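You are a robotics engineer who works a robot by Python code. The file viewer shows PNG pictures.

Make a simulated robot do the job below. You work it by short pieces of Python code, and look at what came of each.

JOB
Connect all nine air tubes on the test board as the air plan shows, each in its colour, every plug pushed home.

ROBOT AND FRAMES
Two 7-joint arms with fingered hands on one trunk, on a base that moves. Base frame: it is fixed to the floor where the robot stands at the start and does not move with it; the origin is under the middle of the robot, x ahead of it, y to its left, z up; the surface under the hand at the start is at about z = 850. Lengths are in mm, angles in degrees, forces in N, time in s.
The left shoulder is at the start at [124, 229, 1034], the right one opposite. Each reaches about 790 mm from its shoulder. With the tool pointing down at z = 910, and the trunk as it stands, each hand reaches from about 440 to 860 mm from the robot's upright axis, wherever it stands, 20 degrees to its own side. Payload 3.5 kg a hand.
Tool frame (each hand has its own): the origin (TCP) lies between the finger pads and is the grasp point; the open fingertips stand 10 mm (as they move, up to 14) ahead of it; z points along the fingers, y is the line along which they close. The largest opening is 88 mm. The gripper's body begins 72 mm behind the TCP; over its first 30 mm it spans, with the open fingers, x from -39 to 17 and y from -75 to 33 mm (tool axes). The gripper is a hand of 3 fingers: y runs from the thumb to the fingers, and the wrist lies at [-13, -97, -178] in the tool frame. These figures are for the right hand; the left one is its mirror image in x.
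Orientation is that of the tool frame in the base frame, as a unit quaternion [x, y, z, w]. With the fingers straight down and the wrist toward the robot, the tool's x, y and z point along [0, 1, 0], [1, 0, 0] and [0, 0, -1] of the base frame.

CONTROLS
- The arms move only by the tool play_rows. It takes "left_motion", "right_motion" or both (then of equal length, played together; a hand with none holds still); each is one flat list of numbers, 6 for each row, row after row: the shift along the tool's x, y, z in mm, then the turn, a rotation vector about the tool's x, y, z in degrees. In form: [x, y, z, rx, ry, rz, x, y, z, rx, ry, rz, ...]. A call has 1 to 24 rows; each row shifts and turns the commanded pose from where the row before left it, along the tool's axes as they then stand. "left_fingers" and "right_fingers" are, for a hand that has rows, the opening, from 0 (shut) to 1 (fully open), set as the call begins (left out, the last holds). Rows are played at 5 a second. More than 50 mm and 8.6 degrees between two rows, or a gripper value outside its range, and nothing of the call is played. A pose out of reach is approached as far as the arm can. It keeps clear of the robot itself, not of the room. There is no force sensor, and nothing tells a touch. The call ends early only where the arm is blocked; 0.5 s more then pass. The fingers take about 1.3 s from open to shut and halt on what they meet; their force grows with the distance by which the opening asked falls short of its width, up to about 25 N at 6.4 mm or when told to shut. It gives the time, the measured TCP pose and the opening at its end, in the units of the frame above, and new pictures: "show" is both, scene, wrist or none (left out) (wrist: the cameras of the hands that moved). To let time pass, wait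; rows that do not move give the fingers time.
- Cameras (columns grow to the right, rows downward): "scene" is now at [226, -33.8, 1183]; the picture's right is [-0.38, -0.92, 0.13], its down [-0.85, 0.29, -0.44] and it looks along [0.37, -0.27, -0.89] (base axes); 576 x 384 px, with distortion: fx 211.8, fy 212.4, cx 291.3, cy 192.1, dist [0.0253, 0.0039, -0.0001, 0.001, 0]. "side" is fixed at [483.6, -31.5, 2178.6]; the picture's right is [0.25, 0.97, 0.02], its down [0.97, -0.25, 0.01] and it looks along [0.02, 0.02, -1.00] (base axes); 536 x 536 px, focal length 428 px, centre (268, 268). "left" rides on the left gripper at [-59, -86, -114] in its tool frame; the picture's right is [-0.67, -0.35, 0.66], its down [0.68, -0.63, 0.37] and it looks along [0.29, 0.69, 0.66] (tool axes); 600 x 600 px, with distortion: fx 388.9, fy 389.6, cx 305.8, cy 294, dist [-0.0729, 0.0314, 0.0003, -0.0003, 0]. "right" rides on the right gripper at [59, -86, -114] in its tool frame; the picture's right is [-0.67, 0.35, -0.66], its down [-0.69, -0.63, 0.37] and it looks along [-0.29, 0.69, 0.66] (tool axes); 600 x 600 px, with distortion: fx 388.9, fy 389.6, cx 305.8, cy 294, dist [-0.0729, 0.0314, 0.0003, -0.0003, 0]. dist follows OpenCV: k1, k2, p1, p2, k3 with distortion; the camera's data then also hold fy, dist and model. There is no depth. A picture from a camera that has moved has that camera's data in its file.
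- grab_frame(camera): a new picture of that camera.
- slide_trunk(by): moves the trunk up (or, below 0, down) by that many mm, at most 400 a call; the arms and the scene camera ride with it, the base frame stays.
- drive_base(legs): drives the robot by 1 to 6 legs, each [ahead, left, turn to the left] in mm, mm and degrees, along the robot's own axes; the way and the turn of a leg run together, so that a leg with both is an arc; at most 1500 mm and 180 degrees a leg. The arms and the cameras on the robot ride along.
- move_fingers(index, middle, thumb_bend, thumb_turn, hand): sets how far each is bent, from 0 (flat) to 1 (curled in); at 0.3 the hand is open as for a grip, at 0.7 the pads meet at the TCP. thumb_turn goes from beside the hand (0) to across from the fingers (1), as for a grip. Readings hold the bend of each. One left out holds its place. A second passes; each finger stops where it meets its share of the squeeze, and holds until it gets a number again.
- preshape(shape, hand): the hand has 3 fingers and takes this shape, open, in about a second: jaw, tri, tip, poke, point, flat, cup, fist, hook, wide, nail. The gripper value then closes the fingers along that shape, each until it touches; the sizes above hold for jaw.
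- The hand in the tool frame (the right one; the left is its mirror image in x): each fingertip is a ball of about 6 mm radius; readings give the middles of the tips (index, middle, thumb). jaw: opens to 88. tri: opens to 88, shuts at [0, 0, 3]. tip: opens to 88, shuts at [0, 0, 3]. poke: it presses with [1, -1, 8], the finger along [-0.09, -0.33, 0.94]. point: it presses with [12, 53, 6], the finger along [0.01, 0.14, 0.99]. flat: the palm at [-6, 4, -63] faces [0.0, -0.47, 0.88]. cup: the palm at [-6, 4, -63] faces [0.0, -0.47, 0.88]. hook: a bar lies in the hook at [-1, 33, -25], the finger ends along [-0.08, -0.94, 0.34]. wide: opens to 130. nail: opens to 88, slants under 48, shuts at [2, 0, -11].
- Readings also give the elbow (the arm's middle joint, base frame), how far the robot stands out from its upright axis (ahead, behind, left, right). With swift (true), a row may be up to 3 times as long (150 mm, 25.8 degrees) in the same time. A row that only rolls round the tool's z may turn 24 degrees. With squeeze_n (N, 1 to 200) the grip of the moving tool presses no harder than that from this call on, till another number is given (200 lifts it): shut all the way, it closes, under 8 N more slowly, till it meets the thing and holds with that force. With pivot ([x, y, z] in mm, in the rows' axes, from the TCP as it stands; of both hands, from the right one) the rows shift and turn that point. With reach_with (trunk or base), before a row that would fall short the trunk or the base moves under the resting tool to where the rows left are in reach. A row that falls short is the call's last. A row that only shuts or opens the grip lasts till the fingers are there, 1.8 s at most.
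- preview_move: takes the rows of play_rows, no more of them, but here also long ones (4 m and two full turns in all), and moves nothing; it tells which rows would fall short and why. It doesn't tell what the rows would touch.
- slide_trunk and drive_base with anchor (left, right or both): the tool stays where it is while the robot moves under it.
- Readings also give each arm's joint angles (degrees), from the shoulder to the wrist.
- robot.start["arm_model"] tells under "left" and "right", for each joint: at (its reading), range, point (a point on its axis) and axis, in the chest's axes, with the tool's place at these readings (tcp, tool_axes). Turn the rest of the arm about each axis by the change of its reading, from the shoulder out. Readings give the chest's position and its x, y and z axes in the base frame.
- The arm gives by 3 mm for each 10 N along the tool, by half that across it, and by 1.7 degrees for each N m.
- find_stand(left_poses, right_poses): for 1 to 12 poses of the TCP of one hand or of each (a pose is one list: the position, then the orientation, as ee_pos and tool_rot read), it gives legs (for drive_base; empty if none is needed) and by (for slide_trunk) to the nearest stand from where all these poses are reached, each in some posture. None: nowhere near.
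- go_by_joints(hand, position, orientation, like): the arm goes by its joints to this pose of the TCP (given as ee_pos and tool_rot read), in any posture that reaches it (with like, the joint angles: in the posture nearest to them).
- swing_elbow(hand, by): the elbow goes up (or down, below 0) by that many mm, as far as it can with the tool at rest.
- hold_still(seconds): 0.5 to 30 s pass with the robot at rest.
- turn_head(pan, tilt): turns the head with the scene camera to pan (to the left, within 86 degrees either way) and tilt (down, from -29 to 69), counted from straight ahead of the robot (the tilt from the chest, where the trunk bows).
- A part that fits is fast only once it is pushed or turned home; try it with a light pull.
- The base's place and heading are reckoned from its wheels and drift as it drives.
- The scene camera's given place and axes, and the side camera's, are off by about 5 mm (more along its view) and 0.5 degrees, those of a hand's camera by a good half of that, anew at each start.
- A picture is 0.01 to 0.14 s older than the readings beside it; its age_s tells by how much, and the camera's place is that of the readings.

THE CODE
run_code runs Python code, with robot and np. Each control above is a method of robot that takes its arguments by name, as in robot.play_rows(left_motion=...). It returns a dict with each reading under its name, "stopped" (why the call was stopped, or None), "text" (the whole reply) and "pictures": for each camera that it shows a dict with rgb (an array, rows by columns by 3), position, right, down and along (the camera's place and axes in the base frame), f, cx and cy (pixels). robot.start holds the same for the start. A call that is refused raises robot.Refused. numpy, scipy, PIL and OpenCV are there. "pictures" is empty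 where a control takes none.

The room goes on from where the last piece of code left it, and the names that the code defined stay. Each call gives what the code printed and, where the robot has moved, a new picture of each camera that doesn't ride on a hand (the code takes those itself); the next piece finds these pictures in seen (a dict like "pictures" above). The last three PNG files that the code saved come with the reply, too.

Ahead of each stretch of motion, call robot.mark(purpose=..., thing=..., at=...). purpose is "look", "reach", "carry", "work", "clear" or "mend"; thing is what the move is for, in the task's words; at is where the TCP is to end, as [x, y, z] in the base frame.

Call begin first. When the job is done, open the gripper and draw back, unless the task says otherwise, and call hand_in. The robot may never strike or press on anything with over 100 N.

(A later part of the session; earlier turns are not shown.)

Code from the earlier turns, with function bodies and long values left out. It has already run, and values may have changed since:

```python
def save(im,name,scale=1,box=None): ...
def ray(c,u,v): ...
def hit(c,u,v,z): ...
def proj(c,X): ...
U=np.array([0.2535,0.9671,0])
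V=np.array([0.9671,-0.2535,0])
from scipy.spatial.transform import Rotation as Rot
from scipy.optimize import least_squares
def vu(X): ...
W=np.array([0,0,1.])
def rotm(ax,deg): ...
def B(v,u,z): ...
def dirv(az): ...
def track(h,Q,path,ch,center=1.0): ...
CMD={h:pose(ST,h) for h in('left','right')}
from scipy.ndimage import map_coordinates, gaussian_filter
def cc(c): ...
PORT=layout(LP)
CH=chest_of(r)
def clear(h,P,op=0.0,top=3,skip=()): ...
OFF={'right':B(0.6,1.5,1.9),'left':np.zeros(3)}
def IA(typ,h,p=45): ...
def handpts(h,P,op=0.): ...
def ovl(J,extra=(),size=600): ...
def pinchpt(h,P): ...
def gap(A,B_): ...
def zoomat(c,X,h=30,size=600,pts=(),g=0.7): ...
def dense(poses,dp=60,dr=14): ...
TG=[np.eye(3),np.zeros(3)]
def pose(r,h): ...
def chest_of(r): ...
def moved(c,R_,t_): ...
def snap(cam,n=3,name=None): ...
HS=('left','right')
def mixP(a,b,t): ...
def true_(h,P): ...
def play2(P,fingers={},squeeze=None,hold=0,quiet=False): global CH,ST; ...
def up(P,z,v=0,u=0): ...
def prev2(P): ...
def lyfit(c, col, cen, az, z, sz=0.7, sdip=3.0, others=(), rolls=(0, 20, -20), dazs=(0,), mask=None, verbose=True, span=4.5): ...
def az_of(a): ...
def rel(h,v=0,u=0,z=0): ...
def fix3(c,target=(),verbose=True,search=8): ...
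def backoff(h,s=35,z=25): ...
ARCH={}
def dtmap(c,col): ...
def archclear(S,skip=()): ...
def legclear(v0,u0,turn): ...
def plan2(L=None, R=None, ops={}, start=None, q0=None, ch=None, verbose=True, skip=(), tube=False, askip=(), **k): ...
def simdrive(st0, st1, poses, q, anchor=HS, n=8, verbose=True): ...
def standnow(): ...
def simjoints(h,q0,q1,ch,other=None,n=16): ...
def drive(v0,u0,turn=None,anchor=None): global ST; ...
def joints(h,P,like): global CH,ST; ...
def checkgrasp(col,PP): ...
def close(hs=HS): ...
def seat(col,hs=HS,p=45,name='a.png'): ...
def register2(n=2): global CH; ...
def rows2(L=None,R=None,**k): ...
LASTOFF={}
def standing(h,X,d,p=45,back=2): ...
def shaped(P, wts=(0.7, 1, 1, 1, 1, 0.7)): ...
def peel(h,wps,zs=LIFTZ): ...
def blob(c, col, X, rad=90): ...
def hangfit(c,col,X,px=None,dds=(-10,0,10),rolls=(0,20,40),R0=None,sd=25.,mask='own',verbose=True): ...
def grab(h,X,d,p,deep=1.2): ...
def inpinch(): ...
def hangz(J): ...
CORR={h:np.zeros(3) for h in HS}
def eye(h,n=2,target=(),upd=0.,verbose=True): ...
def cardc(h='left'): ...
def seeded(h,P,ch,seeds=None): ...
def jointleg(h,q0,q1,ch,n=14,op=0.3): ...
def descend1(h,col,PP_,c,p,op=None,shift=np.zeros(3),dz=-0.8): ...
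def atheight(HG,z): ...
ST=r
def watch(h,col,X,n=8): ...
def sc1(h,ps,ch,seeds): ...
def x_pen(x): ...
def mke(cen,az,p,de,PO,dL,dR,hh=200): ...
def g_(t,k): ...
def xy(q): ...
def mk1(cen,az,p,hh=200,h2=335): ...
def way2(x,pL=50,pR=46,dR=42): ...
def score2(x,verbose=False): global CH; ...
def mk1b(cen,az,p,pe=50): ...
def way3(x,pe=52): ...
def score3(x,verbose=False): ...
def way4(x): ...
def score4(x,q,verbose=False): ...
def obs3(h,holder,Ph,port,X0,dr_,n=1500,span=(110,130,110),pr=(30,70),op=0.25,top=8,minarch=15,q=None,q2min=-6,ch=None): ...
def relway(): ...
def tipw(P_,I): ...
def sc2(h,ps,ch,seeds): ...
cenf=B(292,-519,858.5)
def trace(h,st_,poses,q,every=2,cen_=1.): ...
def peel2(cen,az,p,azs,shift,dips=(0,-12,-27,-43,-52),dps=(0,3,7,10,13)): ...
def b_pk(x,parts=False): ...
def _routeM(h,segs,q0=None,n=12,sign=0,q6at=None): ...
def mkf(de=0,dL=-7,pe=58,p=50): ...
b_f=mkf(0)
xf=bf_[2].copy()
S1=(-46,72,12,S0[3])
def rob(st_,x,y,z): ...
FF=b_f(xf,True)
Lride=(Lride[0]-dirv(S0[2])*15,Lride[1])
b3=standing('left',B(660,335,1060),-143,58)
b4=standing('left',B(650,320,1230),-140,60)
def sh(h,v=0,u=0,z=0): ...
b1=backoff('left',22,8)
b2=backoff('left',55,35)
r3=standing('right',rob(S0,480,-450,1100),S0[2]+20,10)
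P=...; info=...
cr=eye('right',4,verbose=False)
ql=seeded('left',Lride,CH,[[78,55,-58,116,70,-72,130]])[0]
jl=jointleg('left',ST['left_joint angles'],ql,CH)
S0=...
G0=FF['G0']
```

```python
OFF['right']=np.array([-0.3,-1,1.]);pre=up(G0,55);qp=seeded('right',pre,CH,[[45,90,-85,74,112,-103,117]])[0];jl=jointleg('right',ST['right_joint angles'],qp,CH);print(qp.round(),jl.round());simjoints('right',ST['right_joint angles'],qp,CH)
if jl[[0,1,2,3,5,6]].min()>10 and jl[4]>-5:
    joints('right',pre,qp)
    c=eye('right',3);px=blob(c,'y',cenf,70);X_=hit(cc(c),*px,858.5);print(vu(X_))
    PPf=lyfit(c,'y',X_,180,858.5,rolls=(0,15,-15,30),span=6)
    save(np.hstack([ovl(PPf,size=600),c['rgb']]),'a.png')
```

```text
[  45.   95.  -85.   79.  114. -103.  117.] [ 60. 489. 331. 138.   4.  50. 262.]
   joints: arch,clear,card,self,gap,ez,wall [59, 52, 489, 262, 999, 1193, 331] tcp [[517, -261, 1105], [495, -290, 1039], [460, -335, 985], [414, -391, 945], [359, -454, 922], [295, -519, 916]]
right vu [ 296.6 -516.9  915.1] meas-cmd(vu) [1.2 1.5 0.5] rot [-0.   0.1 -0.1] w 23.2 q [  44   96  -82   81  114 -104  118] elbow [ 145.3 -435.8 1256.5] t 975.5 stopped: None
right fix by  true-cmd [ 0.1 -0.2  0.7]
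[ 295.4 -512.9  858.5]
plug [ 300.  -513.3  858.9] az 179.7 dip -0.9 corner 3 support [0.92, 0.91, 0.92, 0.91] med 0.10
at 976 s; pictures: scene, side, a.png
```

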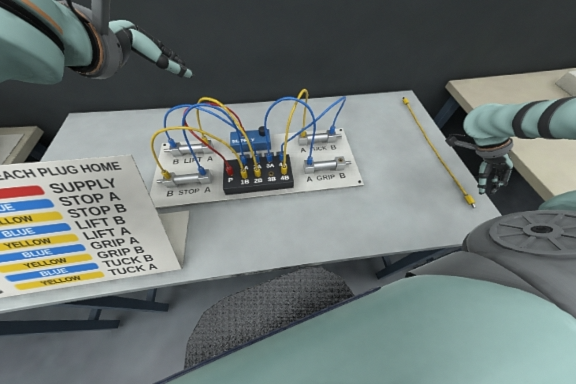

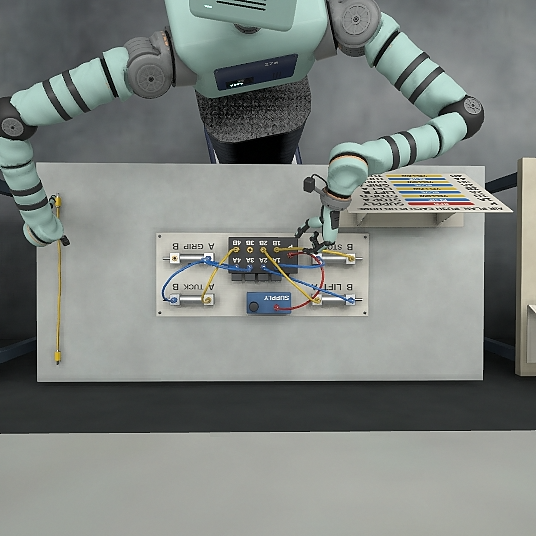

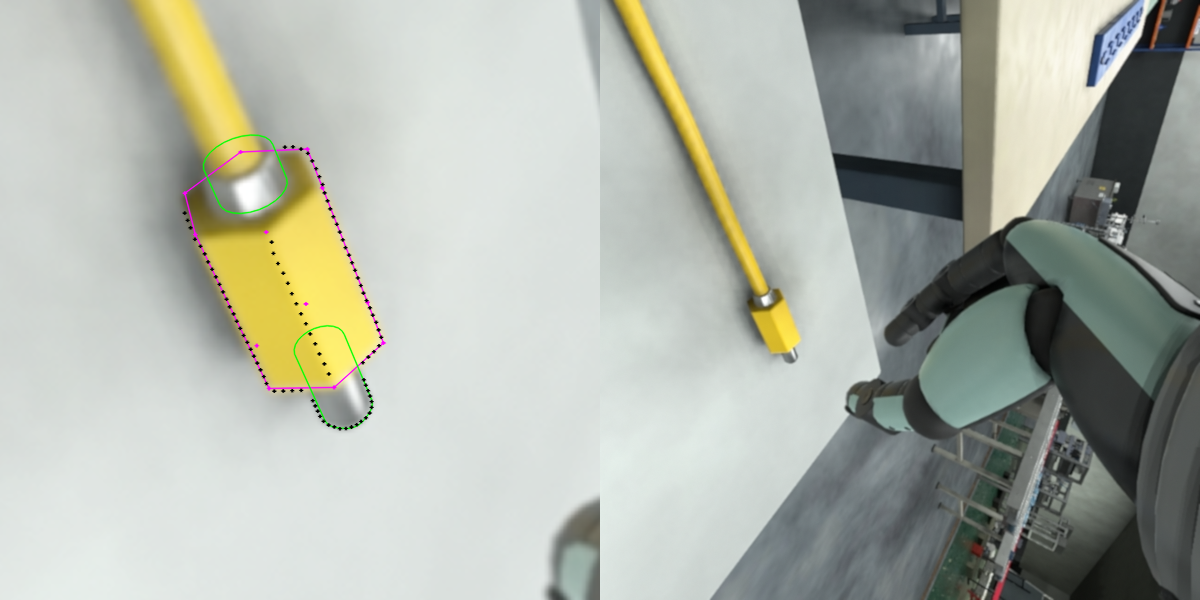

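```python
Gd=descend1('right','y',PPf,c,49);a=true_('right',CMD['right'])
mid=(Gd[0]+W*20,mixP(a,Gd,0.8)[1]);rows2(None,[mid,up(Gd,6),Gd],fingers={'right':0.29})
print(checkgrasp('y',{'right':PPf}),ST['right_fingertips'])
```

```text
right psi 10 [('index/table', -2.5), ('thumb/table', 5.0), ('middle/table', 24.6), ('camera/table', 50.8)]
right vu [ 303.8 -514.1  861.3] meas-cmd(vu) [ 0.6 -0.4  1.8] rot [-0.2  0.  -0.2] w 24.3 q [  41   86  -83   71  111 -100  116] elbow [ 166.1 -424.7 1211.7] t 976.8 stopped: None
right plug-pinch (along,left,up) [ 1.  -1.4 -1.6] sup 0.87 tip z [858.5 864.1] true-cmd [ 0.7 -0.5  3.6]
{'right': array([ 0.98973275, -1.39896002, -1.59723515])} [[-0.8, 16.5, 3.0], [-6.9, -3.2, -40.3], [0.0, -20.2, 3.4]]
at 977 s; pictures: scene, side, a.png
```

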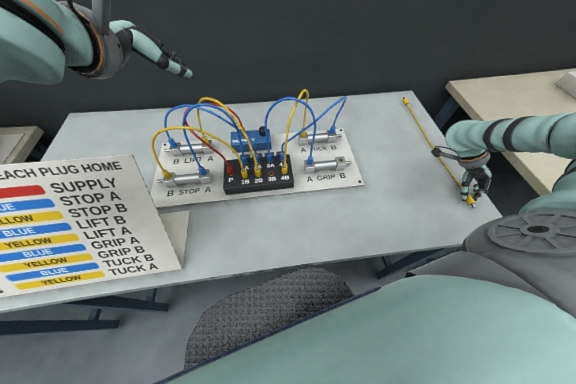

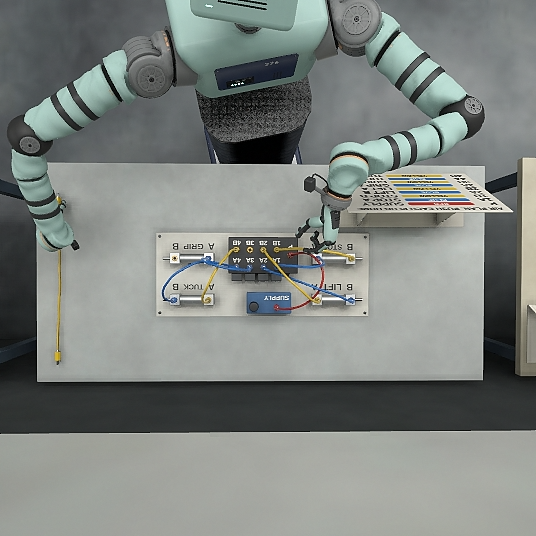

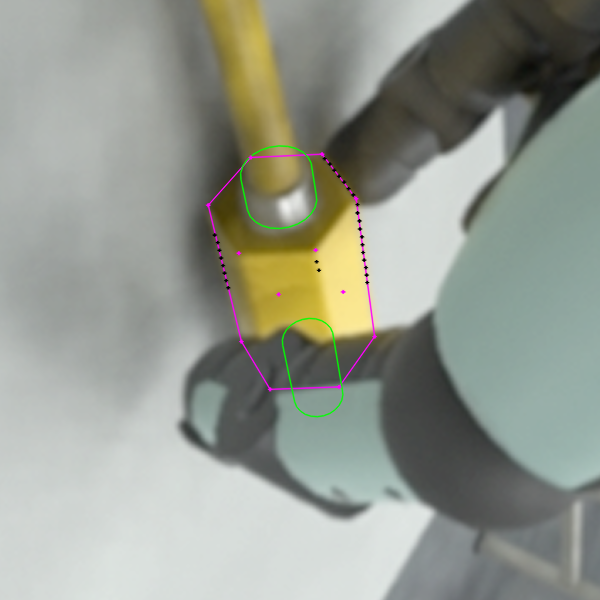

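```python
cenN=PPf['cw'].copy();pw=peel2(cenN,180,49,(2,16,50,105),B(225,-20,0))
for cen_ in(0.3,1,2.5):
    T=track('right',ST['right_joint angles'],dense([true_('right',CMD['right'])]+pw),CH,cen_);print(cen_,T['Q'].round(),T['mg'].round(),np.abs(T['hist'][:,0,5]).max().round(),T['err'].round(1))
PT={'right':'GRIPB','left':'3B'}
ok=close(('right',))
if ok:
    robot.mark(purpose='carry',thing='last yellow tube, for 3B and GRIP B',at=[float(x) for x in FF['top'][0]])
    Pk=peel('right',pw,[8,26,52]);
    if prev2(Pk): play2(Pk,fingers={'right':0},squeeze=17)
    print(ST['right_fingertips']);Is=seat('y',('right',),50);inpinch()
```

```text
0.3 [[ 86. 115. -73.  94.  54. -63.   4.]] [17.] 147.0 [0.]
1 [[ 91. 115. -77.  94.  54. -63.   4.]] [20.] 144.0 [0.]
2.5 [[ 90. 115. -77.  94.  54. -63.   4.]] [24.] 140.0 [0.]
right tips [[0.0, 10.0, 4.4], [-0.3, -11.1, 1.7]] apart 21.3 w 6.9
every row is in reach
right vu [ 318.2 -514.5  911.3] meas-cmd(vu) [-0.8  0.2 -0.1] rot [ 0.3  0.1 -0.2] w 8.8 q [  48   89  -84   74  114 -114  123] elbow [ 173.1 -422.7 1232. ] t 979.5 stopped: None
[[-0.9, 11.6, 4.2], [-6.7, -2.2, -49.2], [1.1, -11.8, 2.0]]
right pads off their flats (deg) [ -1. -18.] along [-1.1 -0.6] pitch 56 sup 0.87
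right centre-pinch in tool [-0.  -0.2  2.2] along 1.2 yaw -8.0
at 980 s; pictures: scene, side, a.png
```

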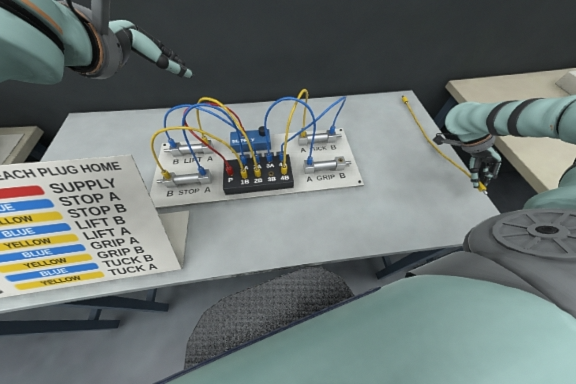

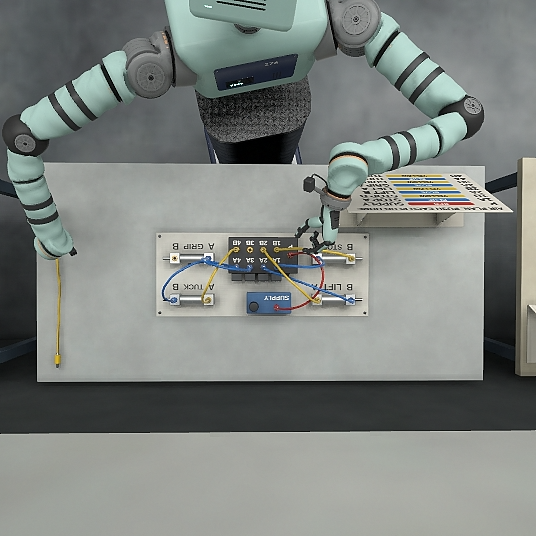

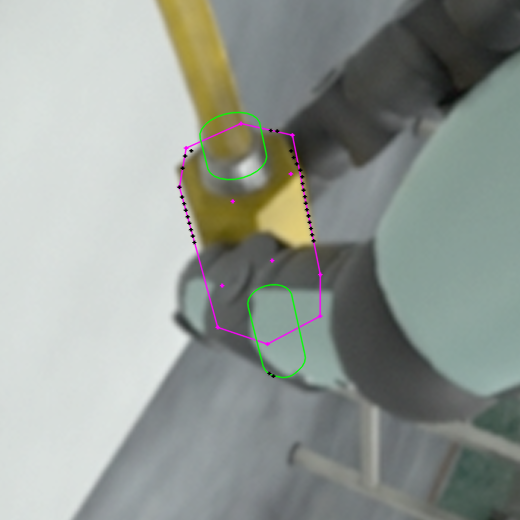

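```python
pw=peel2(cenN,180,49,(2,16,50,105),B(225,-20,0),dps=(0,3,8,12,15))
z0=pinchpt('right',true_('right',CMD['right']))[2]-cenN[2];zs=[z-z0 for z in [78,108,140,172,204,234,262,288,312,335,356,376,394,410,424,436,446,455,463,471,479,488,498]]
Pk=peel('right',pw[1:],zs);T=track('right',ST['right_joint angles'],Pk['right'][1:],CH);print(T['Q'].round(),T['mg'],T['err'],max(np.degrees(Rot.from_matrix(a_[1].T@b_[1]).magnitude()) for a_,b_ in zip(Pk['right'][:-1],Pk['right'][1:])))
print([(vu(p_[0]).round().astype(int).tolist()) for p_ in Pk['right'][::3]])
if prev2(Pk):
    play2(Pk);print(ST['right_fingertips']);Is=seat('y',('right',),62);inpinch()
```

```text
[[ 88. 115. -73.  94.  57. -64.   3.]] [20.91569593] [9.44445316e-13] 7.77859632120346
[[319, -515, 912], [362, -518, 1001], [420, -522, 1094], [467, -526, 1172], [492, -527, 1236], [505, -528, 1284], [513, -529, 1315], [519, -529, 1339]]
every row is in reach
right vu [ 524.1 -529.3 1356.5] meas-cmd(vu) [ 0.1 -0.2 -0.6] rot [ 0.2 -0.1 -0. ] w 9.7 q [ 79 116 -66  94  57 -64   4] elbow [  74.6 -432.2 1343.9] t 985.3 stopped: None
[[0.8, 11.6, 4.0], [-6.7, -2.2, -49.2], [-0.8, -12.5, 2.1]]
right pads off their flats (deg) [  7. -14.] along [ 0.3 -0.1] pitch 67 sup 0.87
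right centre-pinch in tool [0.6 0.2 2.3] along 0.4 yaw 2.7
at 986 s; pictures: scene, side, a.png
```

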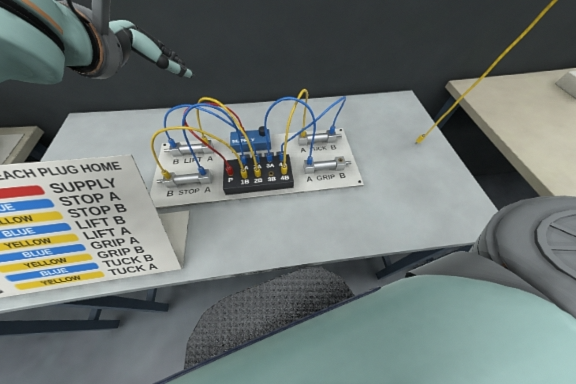

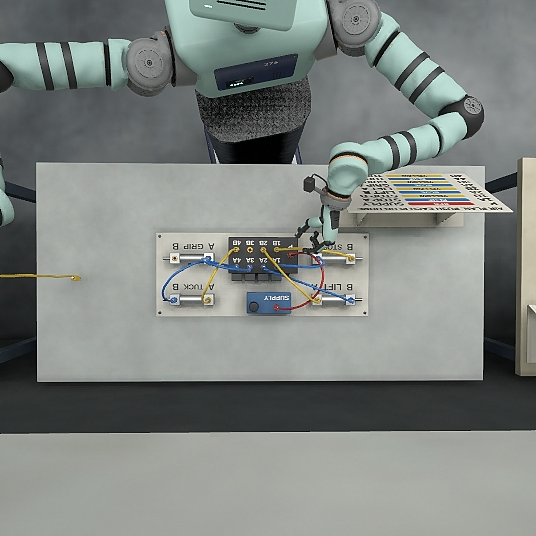

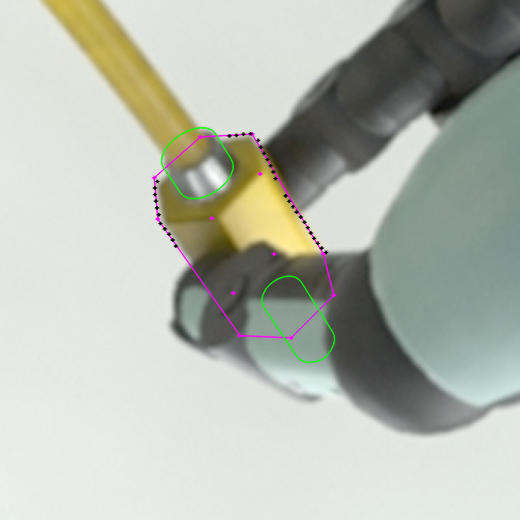

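```python
S0=standnow();SB=(-67,-310,29,S0[3]);Pn={h:true_(h,CMD[h]) for h in HS};qn={h:np.array(ST[h+'_joint angles']) for h in HS}
P2,q2,ch2=simdrive(S0,SB,Pn,qn,anchor=('right',),n=12);print({h:(vu(P2[h][0]).round(),q2[h].round()) for h in HS})
top=FF['top'];m1=mixP(Pn['right'],top,0.4);m1=(m1[0]+W*70,m1[1])
for cen_ in(0.3,1,2.5):
    T=track('right',q2['right'],dense([Pn['right'],m1,top]+FF['w']['right']+FF['f']['right']),ch2,cen_);print(cen_,T['Q'].round(),T['mg'].round(),np.abs(T['hist'][:,0,5]).max().round(),T['err'].round(1))
print([legclear(*(np.array(S0)*(1-t)+np.array(SB)*t)[:3]) for t in np.linspace(0,1,8)],legclear(SB[0]-6,SB[1]-8,SB[2]-1))
```

```text
drive (mg,card,arch,clear,err) {'left': [25, 154, 111, 283, 0], 'right': [6, 537, 372, 447, 0]} leg 33
{'left': (array([ 352.,  -55., 1222.]), array([ 79.,  52., -49., 119.,  78., -87., 140.])), 'right': (array([ 524., -530., 1358.]), array([ 104.,   91.,  -77.,  117.,  103., -158.,   74.]))}
0.3 [[ 20.  27. -37. 102.  -3. -64. 145.]] [5.] 159.0 [0.]
1 [[ 16.  20. -29. 102.  -4. -60. 135.]] [7.] 158.0 [0.]
2.5 [[ 11.   9. -19. 102.  -5. -55. 118.]] [11.] 158.0 [0.]
[212, 250, 257, 211, 166, 121, 77, 33] 23
at 986 s; pictures: none, as the robot has not moved
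```

```python
def register3(cams=('scene','left'),apply=True,ports=('3B','GRIPB'),keys=None):
    global CH
    C=[snap(k_,2) for k_ in cams];ctr=B(490,0,890);T=lambda e:(rotm(W,e[2]),ctr-rotm(W,e[2])@ctr+e[0]*V+e[1]*U);D=[{col:dtmap(c_,col) for col in'byr'} for c_ in C];O=[]
    for h in HS:
        c_=snap(h,2);d=fix3(c_,verbose=False,search=16);O+=[(c_,k_,proj(cc(d),PORT[k_])) for k_ in d.get('fixed',[]) if k_ in ports]
    def res(e,cap):
        R_,t_=T(e);o=[]
        for c_,dts in zip(C,D):
            k=cc(moved(c_,R_,t_))
            for k_,A_ in ARCH.items():
                if keys and k_ not in keys: continue
                X=A_['X'][[0,1,2,3,4,6,8,36,38,40,41,42,43,44]];q=proj(k,X);dt=dts[A_['col']];ok=(q[:,0]>1)&(q[:,1]>1)&(q[:,0]<dt.shape[1]-2)&(q[:,1]<dt.shape[0]-2)&((X-k['position'])@k['along']>40);mm=np.linalg.norm(X-k['position'],axis=1)/k['f']
                d=np.clip(map_coordinates(dt,[q[:,1],q[:,0]],order=1,mode='nearest')*mm+3,0,None);o.append(np.where(ok,cap*np.tanh(d/cap),cap*0.5)/4)
        for c_,k_,uv in O: o.append((proj(cc(moved(c_,R_,t_)),PORT[k_])-uv)/0.7)
        return np.concatenate(o+[np.array(e)/[15,15,1.5]])
    e=np.zeros(3)
    for cap in(15,6): e=least_squares(res,e,args=(cap,),diff_step=None,x_scale=[2,2,0.3],method='trf').x
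    R_,t_=T(e);print('drift',e.round(2),'rings',[o[1] for o in O])
    if apply:
        TG[0],TG[1]=R_@TG[0],R_@TG[1]+t_;CH=chest_of(ST)
        for h in HS: CMD[h]=(R_@CMD[h][0]+t_,R_@CMD[h][1])
    return R_,t_
R_,t_=register3(apply=False);print('last plug would be at',vu(R_@cenN+t_),'(side camera: 292,-519)')
```

```text
drift [-0.16 -9.34 -0.82] rings ['3B']
last plug would be at [ 292.5 -519.9  858.9] (side camera: 292,-519)
at 994 s; pictures: none, as the robot has not moved
```

```python
TG[0],TG[1]=R_@TG[0],R_@TG[1]+t_;CH=chest_of(ST)
for h in HS: CMD[h]=(R_@CMD[h][0]+t_,R_@CMD[h][1])
S0=standnow();print(S0);Pn={h:true_(h,CMD[h]) for h in HS};qn={h:np.array(ST[h+'_joint angles']) for h in HS}
xf[3]=405;xf[13:16]=(-67,-300,29);FF=b_f(xf,True);SB=tuple(FF['SB']);top=FF['top'];m1=mixP(Pn['right'],top,0.4);m1=(m1[0]+W*70+B(-25,0,0),m1[1])
P,info,qe=plan2(None,[m1,top]);Ps=shaped(P);print(len(Ps['right']))
hg=np.array([pinchpt('right',p_)-dirv(az_of(p_[1]@IA('A','right',67)['a']))*52-W*495 for p_ in Ps['right']]);print([(vu(x).round().astype(int).tolist(),round(archclear((np.array([x+W*z for z in range(0,200,20)]),np.full(10,8.)))[0])) for x in hg[::2]])
P2,q2,ch2=simdrive(S0,SB,{'left':Pn['left'],'right':top},qe,anchor=('right',),n=12);print({h:(vu(P2[h][0]).round(),q2[h].round()) for h in HS},'hang-left gap',gap((np.array([FF['H']+W*z for z in range(0,400,20)]),np.full(20,8.)),handpts('left',P2['left'],0.3)))
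for cen_ in(0.3,1,2.5):
    T=track('right',q2['right'],dense([top]+FF['w']['right']+FF['f']['right']),ch2,cen_);print(cen_,T['Q'].round(),T['mg'].round(),np.abs(T['hist'][:,0,5]).max().round(),T['err'].round(1))
T=track('left',q2['left'],dense([P2['left'],FF['pre'],FF['gr']]+FF['w']['left']+FF['f']['left']),ch2);print(T['Q'].round(),T['mg'].round(),T['self'].round());print(prev2(Ps))
```

```text
(np.float64(-44.0), np.float64(72.1), np.float64(12.101362217590776), 201.0)
   right {'err': 0.0, 'mg': 31, 'ez': 1345, 'card': 521, 'self': 72, 'clear': ('camera/table', 459.3, 1), 'q': [121, 75, -54, 110, 92, -127, 18], 'arch': (381, '4A-TUCKB', 1), 'archend': 392}
   {'gap': (270, 13), 'rows': 13}
19
[([504, -492, 862], 327), ([501, -484, 869], 320), ([489, -456, 895], 295), ([470, -407, 938], 254), ([449, -345, 983], 205), ([432, -278, 1015], 157), ([419, -205, 1036], 112), ([409, -141, 1050], 82), ([403, -104, 1058], 71), ([402, -93, 1060], 69)]
   drive (mg,card,arch,clear,err) {'left': [25, 157, 110, 283, 0], 'right': [28, 542, 399, 574, 0]} leg 43
{'left': (array([ 352.,  -45., 1222.]), array([ 79.,  52., -49., 119.,  78., -87., 140.])), 'right': (array([ 436., -129., 1555.]), array([ 139.,   28.,  -86.,   58.,   89., -128.,   31.]))} hang-left gap 60.24073371755189
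0.3 [[ 22.  32. -42. 104.  -1. -66. 153.]] [17.] 133.0 [0.]
1 [[ 15.  21. -29. 103.  -4. -60. 135.]] [22.] 132.0 [0.]
2.5 [[ 10.  10. -19. 103.  -4. -55. 117.]] [22.] 131.0 [0.]
[[ 37.   9. -32.  77.   3. -76. 138.]] [23.] [82.]
every row is in reach
True
at 999 s; pictures: scene, side
```

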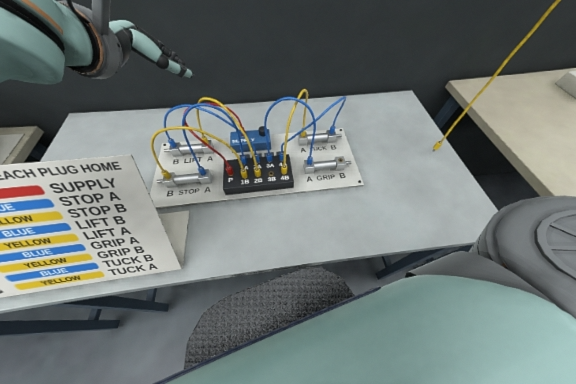

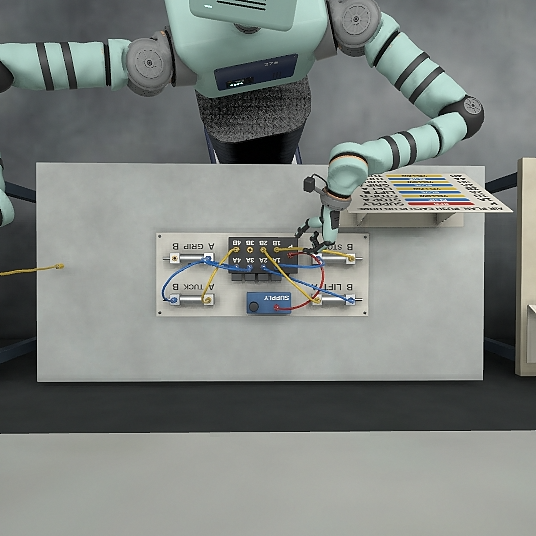

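```python
robot.mark(purpose='carry',thing='last yellow tube, for 3B and GRIP B',at=[float(x) for x in top[0]])
play2(Ps);print(ST['right_fingertips']);Is=seat('y',('right',),67);inpinch()
S0=standnow();P2,q2,ch2=simdrive(S0,SB,{h:true_(h,CMD[h]) for h in HS},{h:np.array(ST[h+'_joint angles']) for h in HS},anchor=('right',),n=12);print({h:(vu(P2[h][0]).round(),q2[h].round()) for h in HS})
```

```text
right vu [ 436.4 -128.1 1554.7] meas-cmd(vu) [0.6 0.1 0.1] rot [-0.   0.1 -0. ] w 7.9 q [ 119   75  -50  111   93 -130   19] elbow [ 223.8 -317.9 1418.1] t 1004.2 stopped: None
[[-0.1, 11.4, 4.5], [-6.7, -2.2, -49.2], [3.1, -12.3, 2.1]]
right pads off their flats (deg) [ 4. -8.] along [ 0.8 -2.2] pitch 75 sup 0.83
right centre-pinch in tool [ 0.7 -0.3  1.8] along -0.2 yaw -1.8
   drive (mg,card,arch,clear,err) {'left': [25, 157, 110, 283, 0], 'right': [27, 542, 395, 574, 0]} leg 43
{'left': (array([ 352.,  -45., 1222.]), array([ 79.,  52., -49., 119.,  78., -87., 140.])), 'right': (array([ 436., -129., 1555.]), array([ 139.,   28.,  -86.,   58.,   89., -129.,   31.]))}
at 1005 s; pictures: scene, side, a.png
```

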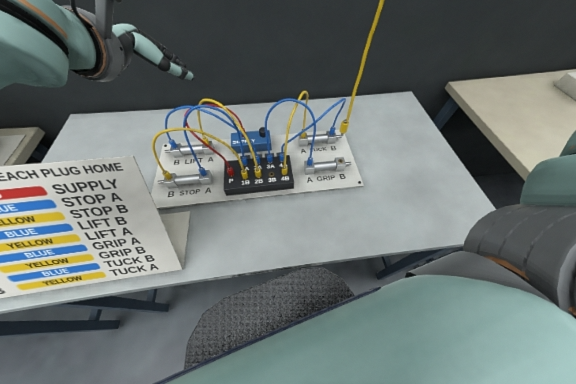

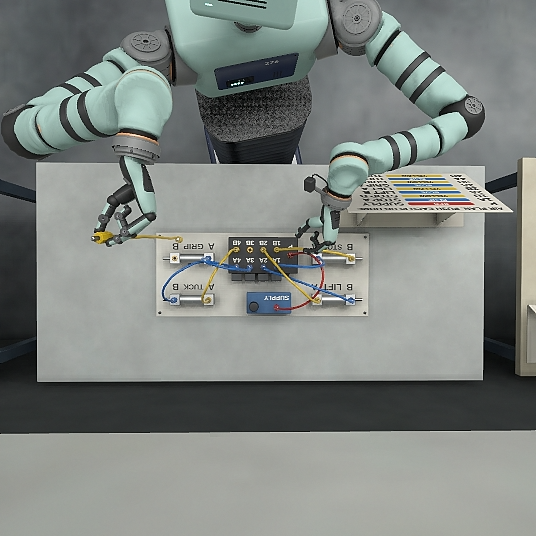

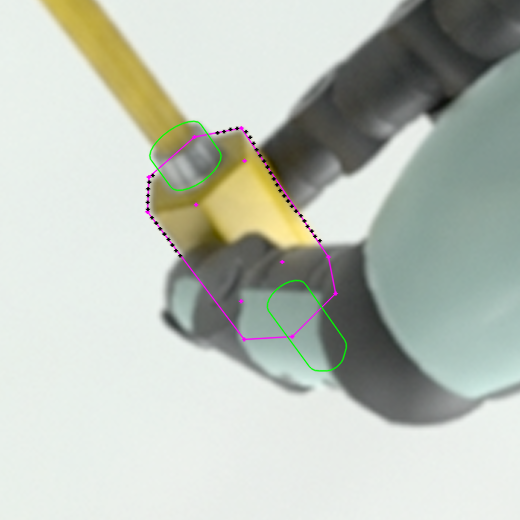

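```python
drive(-67,-297,29,anchor='right');print(standnow())
for h in HS: print(h,vu(pose(ST,h)[0]),ST[h+'_joint angles'],ST[h+'_fingertips'])
R_,t_=register3(cams=('scene','left'),apply=False)
c=snap('left',1);save(c['rgb'],'a.png')
```

```text
leg [-152. -339.   17.] now (array([ -71.8, -302.9]), np.float64(28.401362217590776)) None | time_s: 1017.6
(np.float64(-71.8), np.float64(-302.9), np.float64(28.401362217590776), 202.0)
left [ 351.2  -45.5 1220.5] [84.6, 57.2, -55.4, 120.7, 78.4, -80.5, 141.5] [[0.1, 18.0, 2.8], [7.0, -2.4, -40.1], [0.1, -18.1, 1.1]]
right [ 436.1 -131.3 1554.2] [132.4, 25.9, -71.4, 58.8, 80.3, -137.4, 30.7] [[-0.1, 11.4, 4.5], [-6.7, -2.2, -49.2], [0.8, -11.7, 2.7]]
drift [-3.99  5.12  0.34] rings ['3B', 'GRIPB']
at 1023 s; pictures: scene, side, a.png
```

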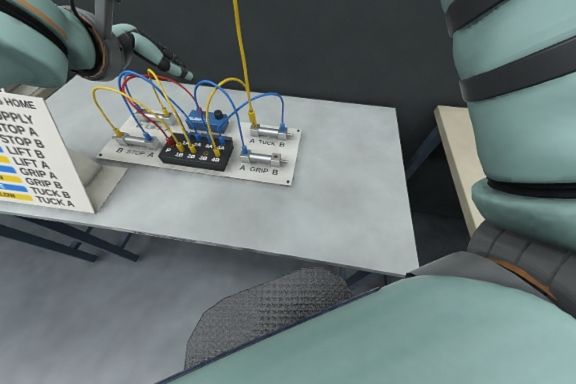

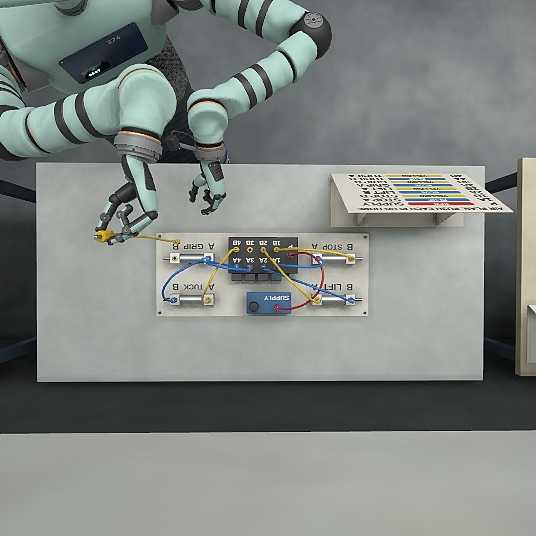

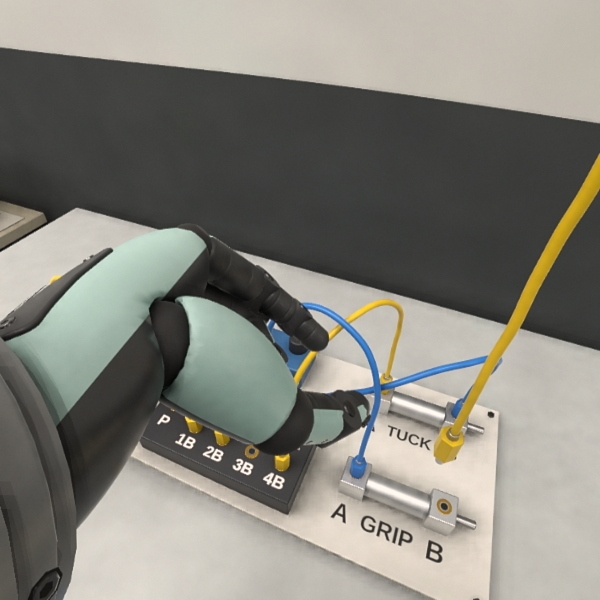

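```python
TG[0],TG[1]=R_@TG[0],R_@TG[1]+t_;CH=chest_of(ST)
for h in HS: CMD[h]=(R_@CMD[h][0]+t_,R_@CMD[h][1]);CORR[h]=np.zeros(3);LASTOFF.pop(h,None)
print(standnow(),legclear(*standnow()[:3]))
Is=seat('y',('right',),72,'b.png');inpinch();JU=Is['right'];zh=hangz(JU);print('model',vu(zh),'dip',np.degrees(np.arcsin(-JU['Rw'][2,2])),'az',az_of(JU['Rw'][:,2]))
c=eye('left',1);offR=c['off']-(snap('left',1)['tool'][0]-CMD['left'][0])
o,Q=watch('left','y',zh+W*2,8)
c=eye('left',1);HG=hangfit(c,'y',B(*Q[-1]));print(vu(atheight(HG,zh[2]+2)));save(ovl(HG,size=500),'a.png')
```

```text
(np.float64(-74.0), np.float64(-301.1), np.float64(28.74032590251612), 202.0) 42
right pads off their flats (deg) [ 3. -7.] along [ 1.  -0.6] pitch 77 sup 0.84
right centre-pinch in tool [ 0.3 -0.5  1.7] along 0.1 yaw 0.8
model [ 415.5 -111.5 1080.7] dip -75.39756890646167 az -42.50589372611564
left fix by 3B GRIPB true-cmd [-0.4  0.1  1.2]
[[418.0, -114.1], [418.1, -114.2], [418.0, -114.2], [418.1, -114.2], [418.2, -114.2], [418.2, -114.2], [418.2, -114.2], [418.3, -114.2]] mean [ 418.1 -114.2 1082.7] sd [0.1 0.  0. ]
left fix by 3B GRIPB true-cmd [-0.5  0.4  1.3]
hanging plug [ 416.9 -113.4 1089.9] lean [ 1.  -1.2] corner az 10 sup 0.86 med 0.15 dist 306
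[ 421.5 -114.7 1082.7]
at 1038 s; pictures: b.png, a.png
```

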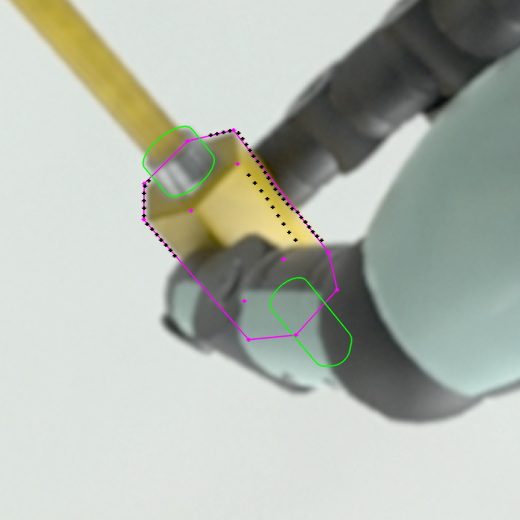

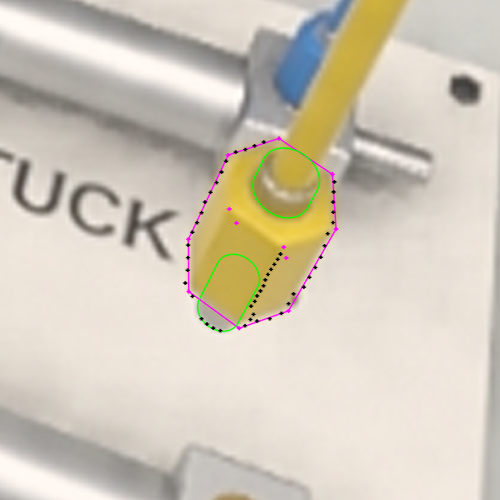

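```python
OFF['left']=c['off'].copy();Xh=atheight(HG,1084);dG=-50
gl=standing('left',Xh,dG,46);pren=(gl[0]-dirv(dG)*36+W*6,gl[1]);via=(gl[0]-dirv(dG)*65+W*45,gl[1])
robot.mark(purpose='reach',thing='hanging plug of the last yellow tube',at=[float(x) for x in gl[0]])
P,info,qe=plan2([via,pren],None,ops={'left':0.3});print(track('left',qe['left'],[gl],CH)['Q'].round())
if prev2(P):
    play2(P,fingers={'left':0.3});robot.hold_still(seconds=2.0)
    c=eye('left',1);HG2=hangfit(c,'y',Xh,R0=HG['Rw'],rolls=(0,),dds=(-6,0,6))
    o1=np.array(HG['pic']['position']);r1=HG['cw']-o1;o2=np.array(c['position']);r2=HG2['cw']-o2;r1/=np.linalg.norm(r1);r2/=np.linalg.norm(r2);s=np.linalg.lstsq(np.stack([r1,-r2],1),o2-o1,rcond=None)[0];print('two views',vu(o2+r2*s[1]),'miss',np.linalg.norm(o1+r1*s[0]-o2-r2*s[1]).round(1),'at height',vu(atheight(HG2,zh[2]+2)))
    csn=snap('scene',3);px=blob(csn,'y',HG2['cw'],25);o1,r1=ray(cc(csn),*px);r1=r1/np.linalg.norm(r1);s=np.linalg.lstsq(np.stack([r1,-r2],1),o2-o1,rcond=None)[0];print('with scene',vu(o2+r2*s[1]),'miss',np.linalg.norm(o1+r1*s[0]-o2-r2*s[1]).round(1))
    save(np.hstack([ovl(HG2,size=600),c['rgb']]),'a.png')
```

```text
left {'err': 0.0, 'mg': 25, 'ez': 1154, 'card': 284, 'self': 162, 'clear': ('index/plugGRIPA', 162.4, 5), 'q': [67, 38, -56, 110, 54, -76, 134], 'arch': (60, '3A-GRIPA', 5), 'archend': 60}
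   {'gap': (95, 0), 'rows': 5}
[[ 67.  30. -56. 104.  52. -78. 133.]]
every row is in reach
left vu [ 396.4  -85.7 1095.1] meas-cmd(vu) [-0.4 -0.1  2.8] rot [-0.2  0.2  0. ] w 27.4 q [ 72  41 -63 112  54 -73 140] elbow [  40.4  160.9 1184.8] t 1040.0 stopped: None
left fix by 3B GRIPB true-cmd [-0.1  0.8  1.5]
hanging plug [ 422.6 -114.  1082.8] lean [-0.  -1.1] corner az 9 sup 0.91 med 0.11 dist 181
two views [ 418.5 -113.9 1087.4] miss 0.0 at height [ 422.6 -114.  1082.7]
with scene [ 427.  -114.2 1077.9] miss 0.1
at 1048 s; pictures: scene, side, a.png
```

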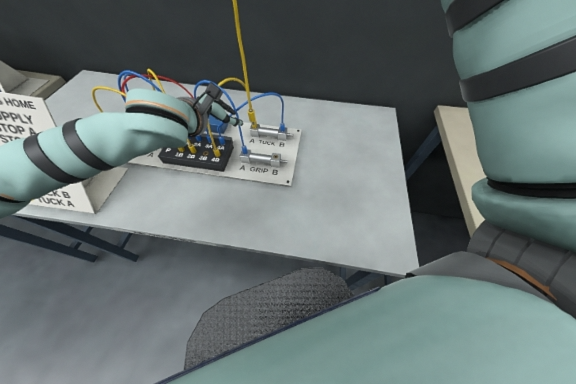

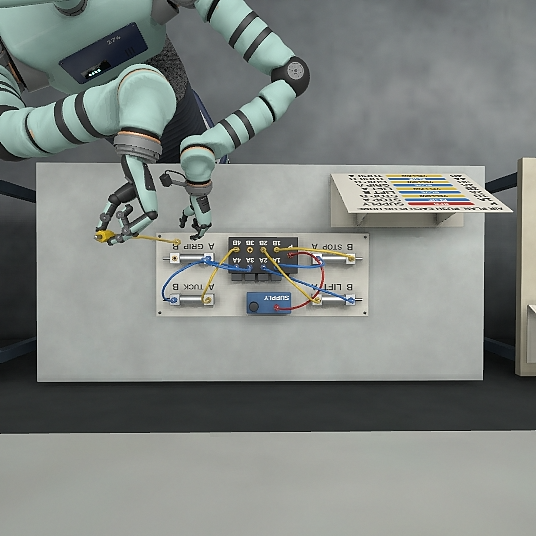

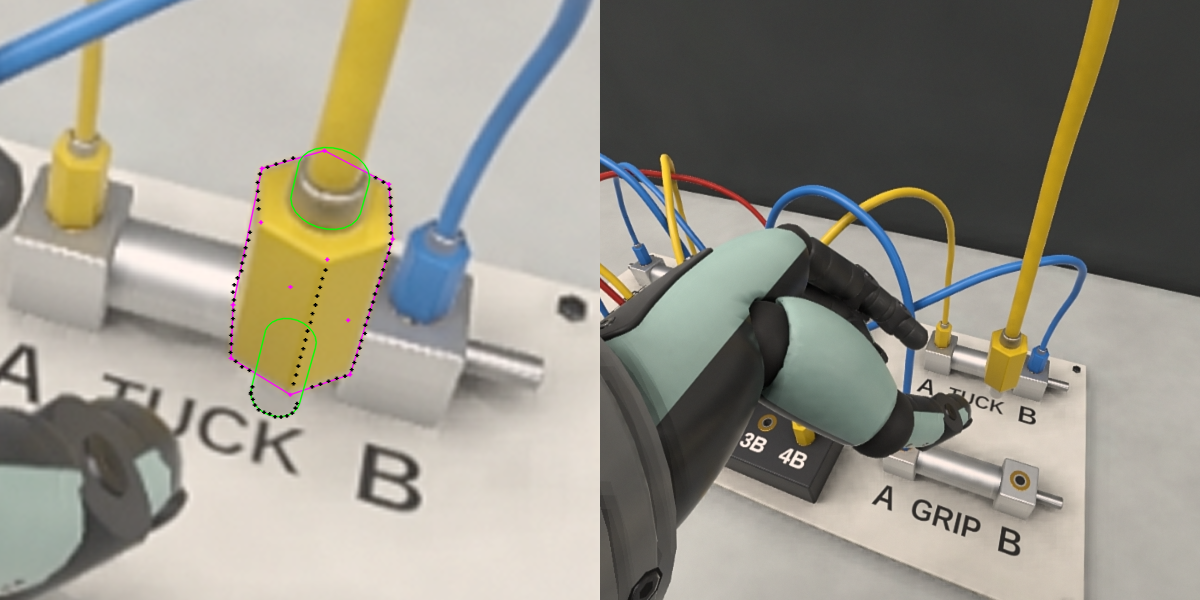

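```python
Z=[]
for s_ in(0.5,0.7):
    robot.hold_still(seconds=s_);c1=eye('left',1,verbose=False);Z.append(vu(hit(cc(c1),*blob(c1,'y',HG2['cw'],45),1082.8)))
print(np.round(Z,1),vu(hit(cc(c),*blob(c,'y',HG2['cw'],45),1082.8)))
if np.abs(np.array(Z)-vu(hit(cc(c),*blob(c,'y',HG2['cw'],45),1082.8))).max()<1.5:
    OFF['left']=c['off'].copy();dG=-51
    ok=grab('left',HG2['cw'],dG,46,-0.5);print(ok)
    Is={**Is,**seat('y',('left',),46)};inpinch()
```

```text
[[ 414.6 -121.2 1082.8]
 [ 418.4 -116.9 1082.8]] [ 419.6 -114.3 1082.8]
at 1056 s; pictures: scene, side
```

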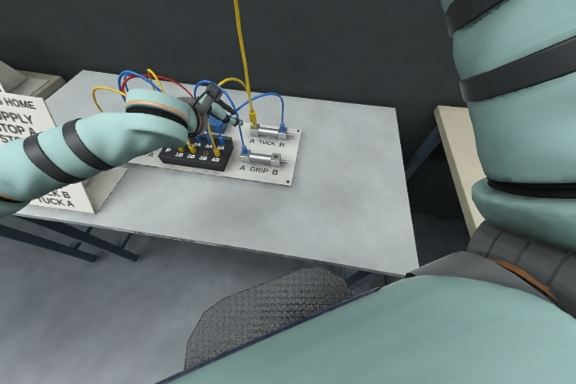

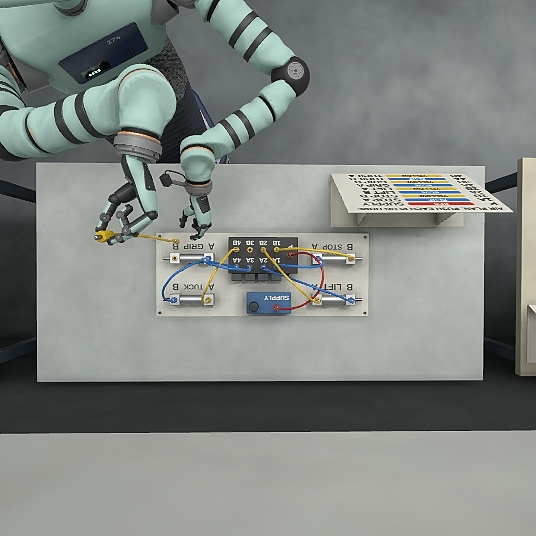

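```python
robot.hold_still(seconds=8.0);Z=[]
for s_ in(0.5,0.6,0.7,0.5,0.6,0.7):
    robot.hold_still(seconds=s_);c1=moved(snap('left',1),np.eye(3),offR);Z.append(vu(hit(cc(c1),*blob(c1,'y',HG2['cw'],45),1082.8)))
print(np.round(Z,1),np.mean(Z,0).round(1))
```

```text
[[ 420.7 -117.5 1082.8]
 [ 421.2 -117.5 1082.8]
 [ 421.1 -117.5 1082.8]
 [ 421.1 -117.5 1082.8]
 [ 421.1 -117.5 1082.8]
 [ 423.9 -114.  1082.8]] [ 421.5 -116.9 1082.8]
at 1069 s; pictures: scene, side
```

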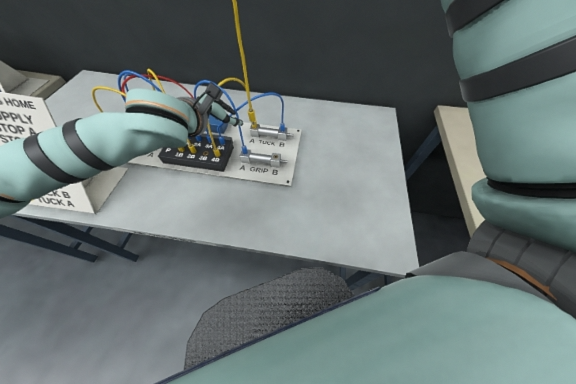

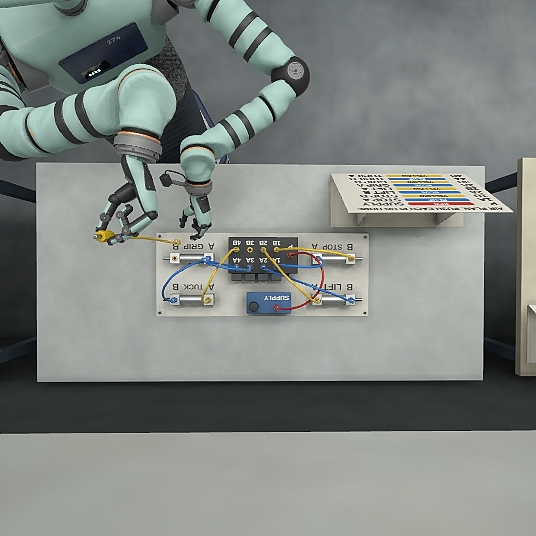

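```python
rows2(None,[rel('right')],fingers={'right':0},squeeze=13,quiet=True);robot.hold_still(seconds=6.0);Z=[]
for s_ in(0.5,0.6,0.7,0.5,0.6,0.7):
    r=robot.hold_still(seconds=s_);c1=moved(snap('left',1),np.eye(3),offR);Z.append(vu(hit(cc(c1),*blob(c1,'y',HG2['cw'],45),1082.8)));print(Z[-1].round(1),r['right_fingertips'][0],r['right_fingertips'][2])
ST=r;Is={**Is,**seat('y',('right',),75,'b.png')};inpinch()
```

```text
[ 421.7 -119.3 1082.8] [0.3, 11.3, 3.8] [0.3, -11.6, 3.3]
[ 421.7 -119.3 1082.8] [0.3, 11.3, 3.8] [0.3, -11.6, 3.3]
[ 421.7 -119.3 1082.8] [0.3, 11.3, 3.8] [0.3, -11.6, 3.3]
[ 421.7 -119.3 1082.8] [0.3, 11.3, 3.8] [0.3, -11.6, 3.3]
[ 421.7 -119.3 1082.8] [0.3, 11.3, 3.8] [0.3, -11.6, 3.3]
[ 421.7 -119.3 1082.8] [0.3, 11.3, 3.8] [0.3, -11.6, 3.3]
right pads off their flats (deg) [ 4. -4.] along [0.4 0.2] pitch 79 sup 0.86
right centre-pinch in tool [ 0.4 -0.7  1.5] along -0.1 yaw 0.2
at 1082 s; pictures: scene, side, b.png
```

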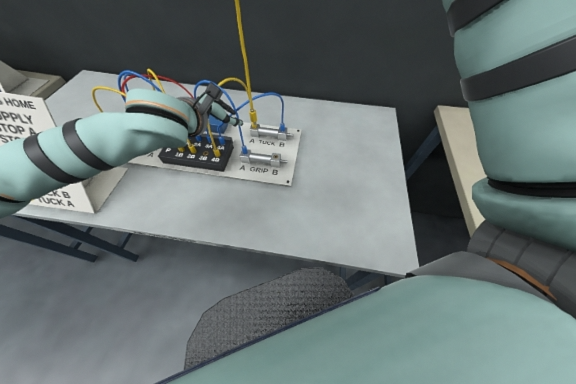

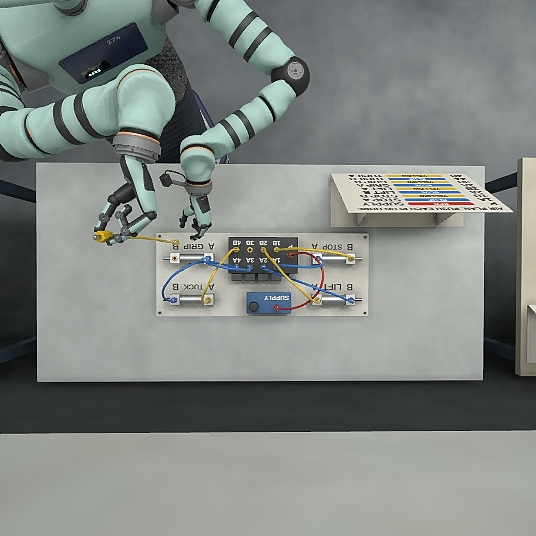

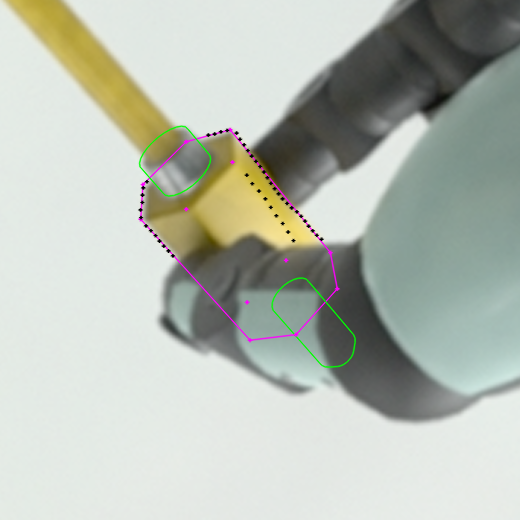

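```python
JU=Is['right'];zh=hangz(JU);c=eye('left',3);HG2=hangfit(c,'y',B(424,-119,1082.5),R0=HG2['Rw'],rolls=(0,),dds=(-3,0,3));Xg=atheight(HG2,0.5*(HG2['cw'][2]+zh[2]+2));print(vu(zh),vu(Xg))
dG=az_of(HG2['Rw'][:,0])%60-60;print(dG)
if abs(HG2['cw'][2]-zh[2]-2)<4 and HG2['sup']>0.8 and abs(dG+50)<8:
    OFF['left']=c['off'].copy();ok=grab('left',Xg,dG,46,-0.5);print(ok)
    Is={**Is,**seat('y',('left',),46)};inpinch()
```

```text
left fix by 3B GRIPB true-cmd [-0.1  0.8  1.5]
hanging plug [ 423.4 -117.3 1082.5] lean [-0.1 -1.3] corner az 11 sup 0.89 med 0.15 dist 181
[ 419.6 -115.5 1079.7] [ 423.8 -117.4 1082.1]
-48.81527709244317
left vu [ 421.7 -115.8 1086.1] meas-cmd(vu) [-0.6  0.3  1.9] rot [0.2 0.3 0.3] w 27.4 q [ 74  34 -65 105  52 -75 142] elbow [  68.4  129.9 1179.6] t 1083.0 stopped: None
   tcp off aim [-0.6 -0.5  0.4]
left tips [[0.2, 10.9, 2.9], [-0.2, -10.0, 1.8]] apart 20.9 w 10.2
True
left pads off their flats (deg) [-7.  9.] along [ 1.4 -0. ] pitch 43 sup 0.85
right centre-pinch in tool [ 0.4 -0.7  1.5] along -0.1 yaw 0.2
left centre-pinch in tool [-1.1 -0.4  0.1] along -0.7 yaw 0.9
at 1085 s; pictures: scene, side, a.png
```

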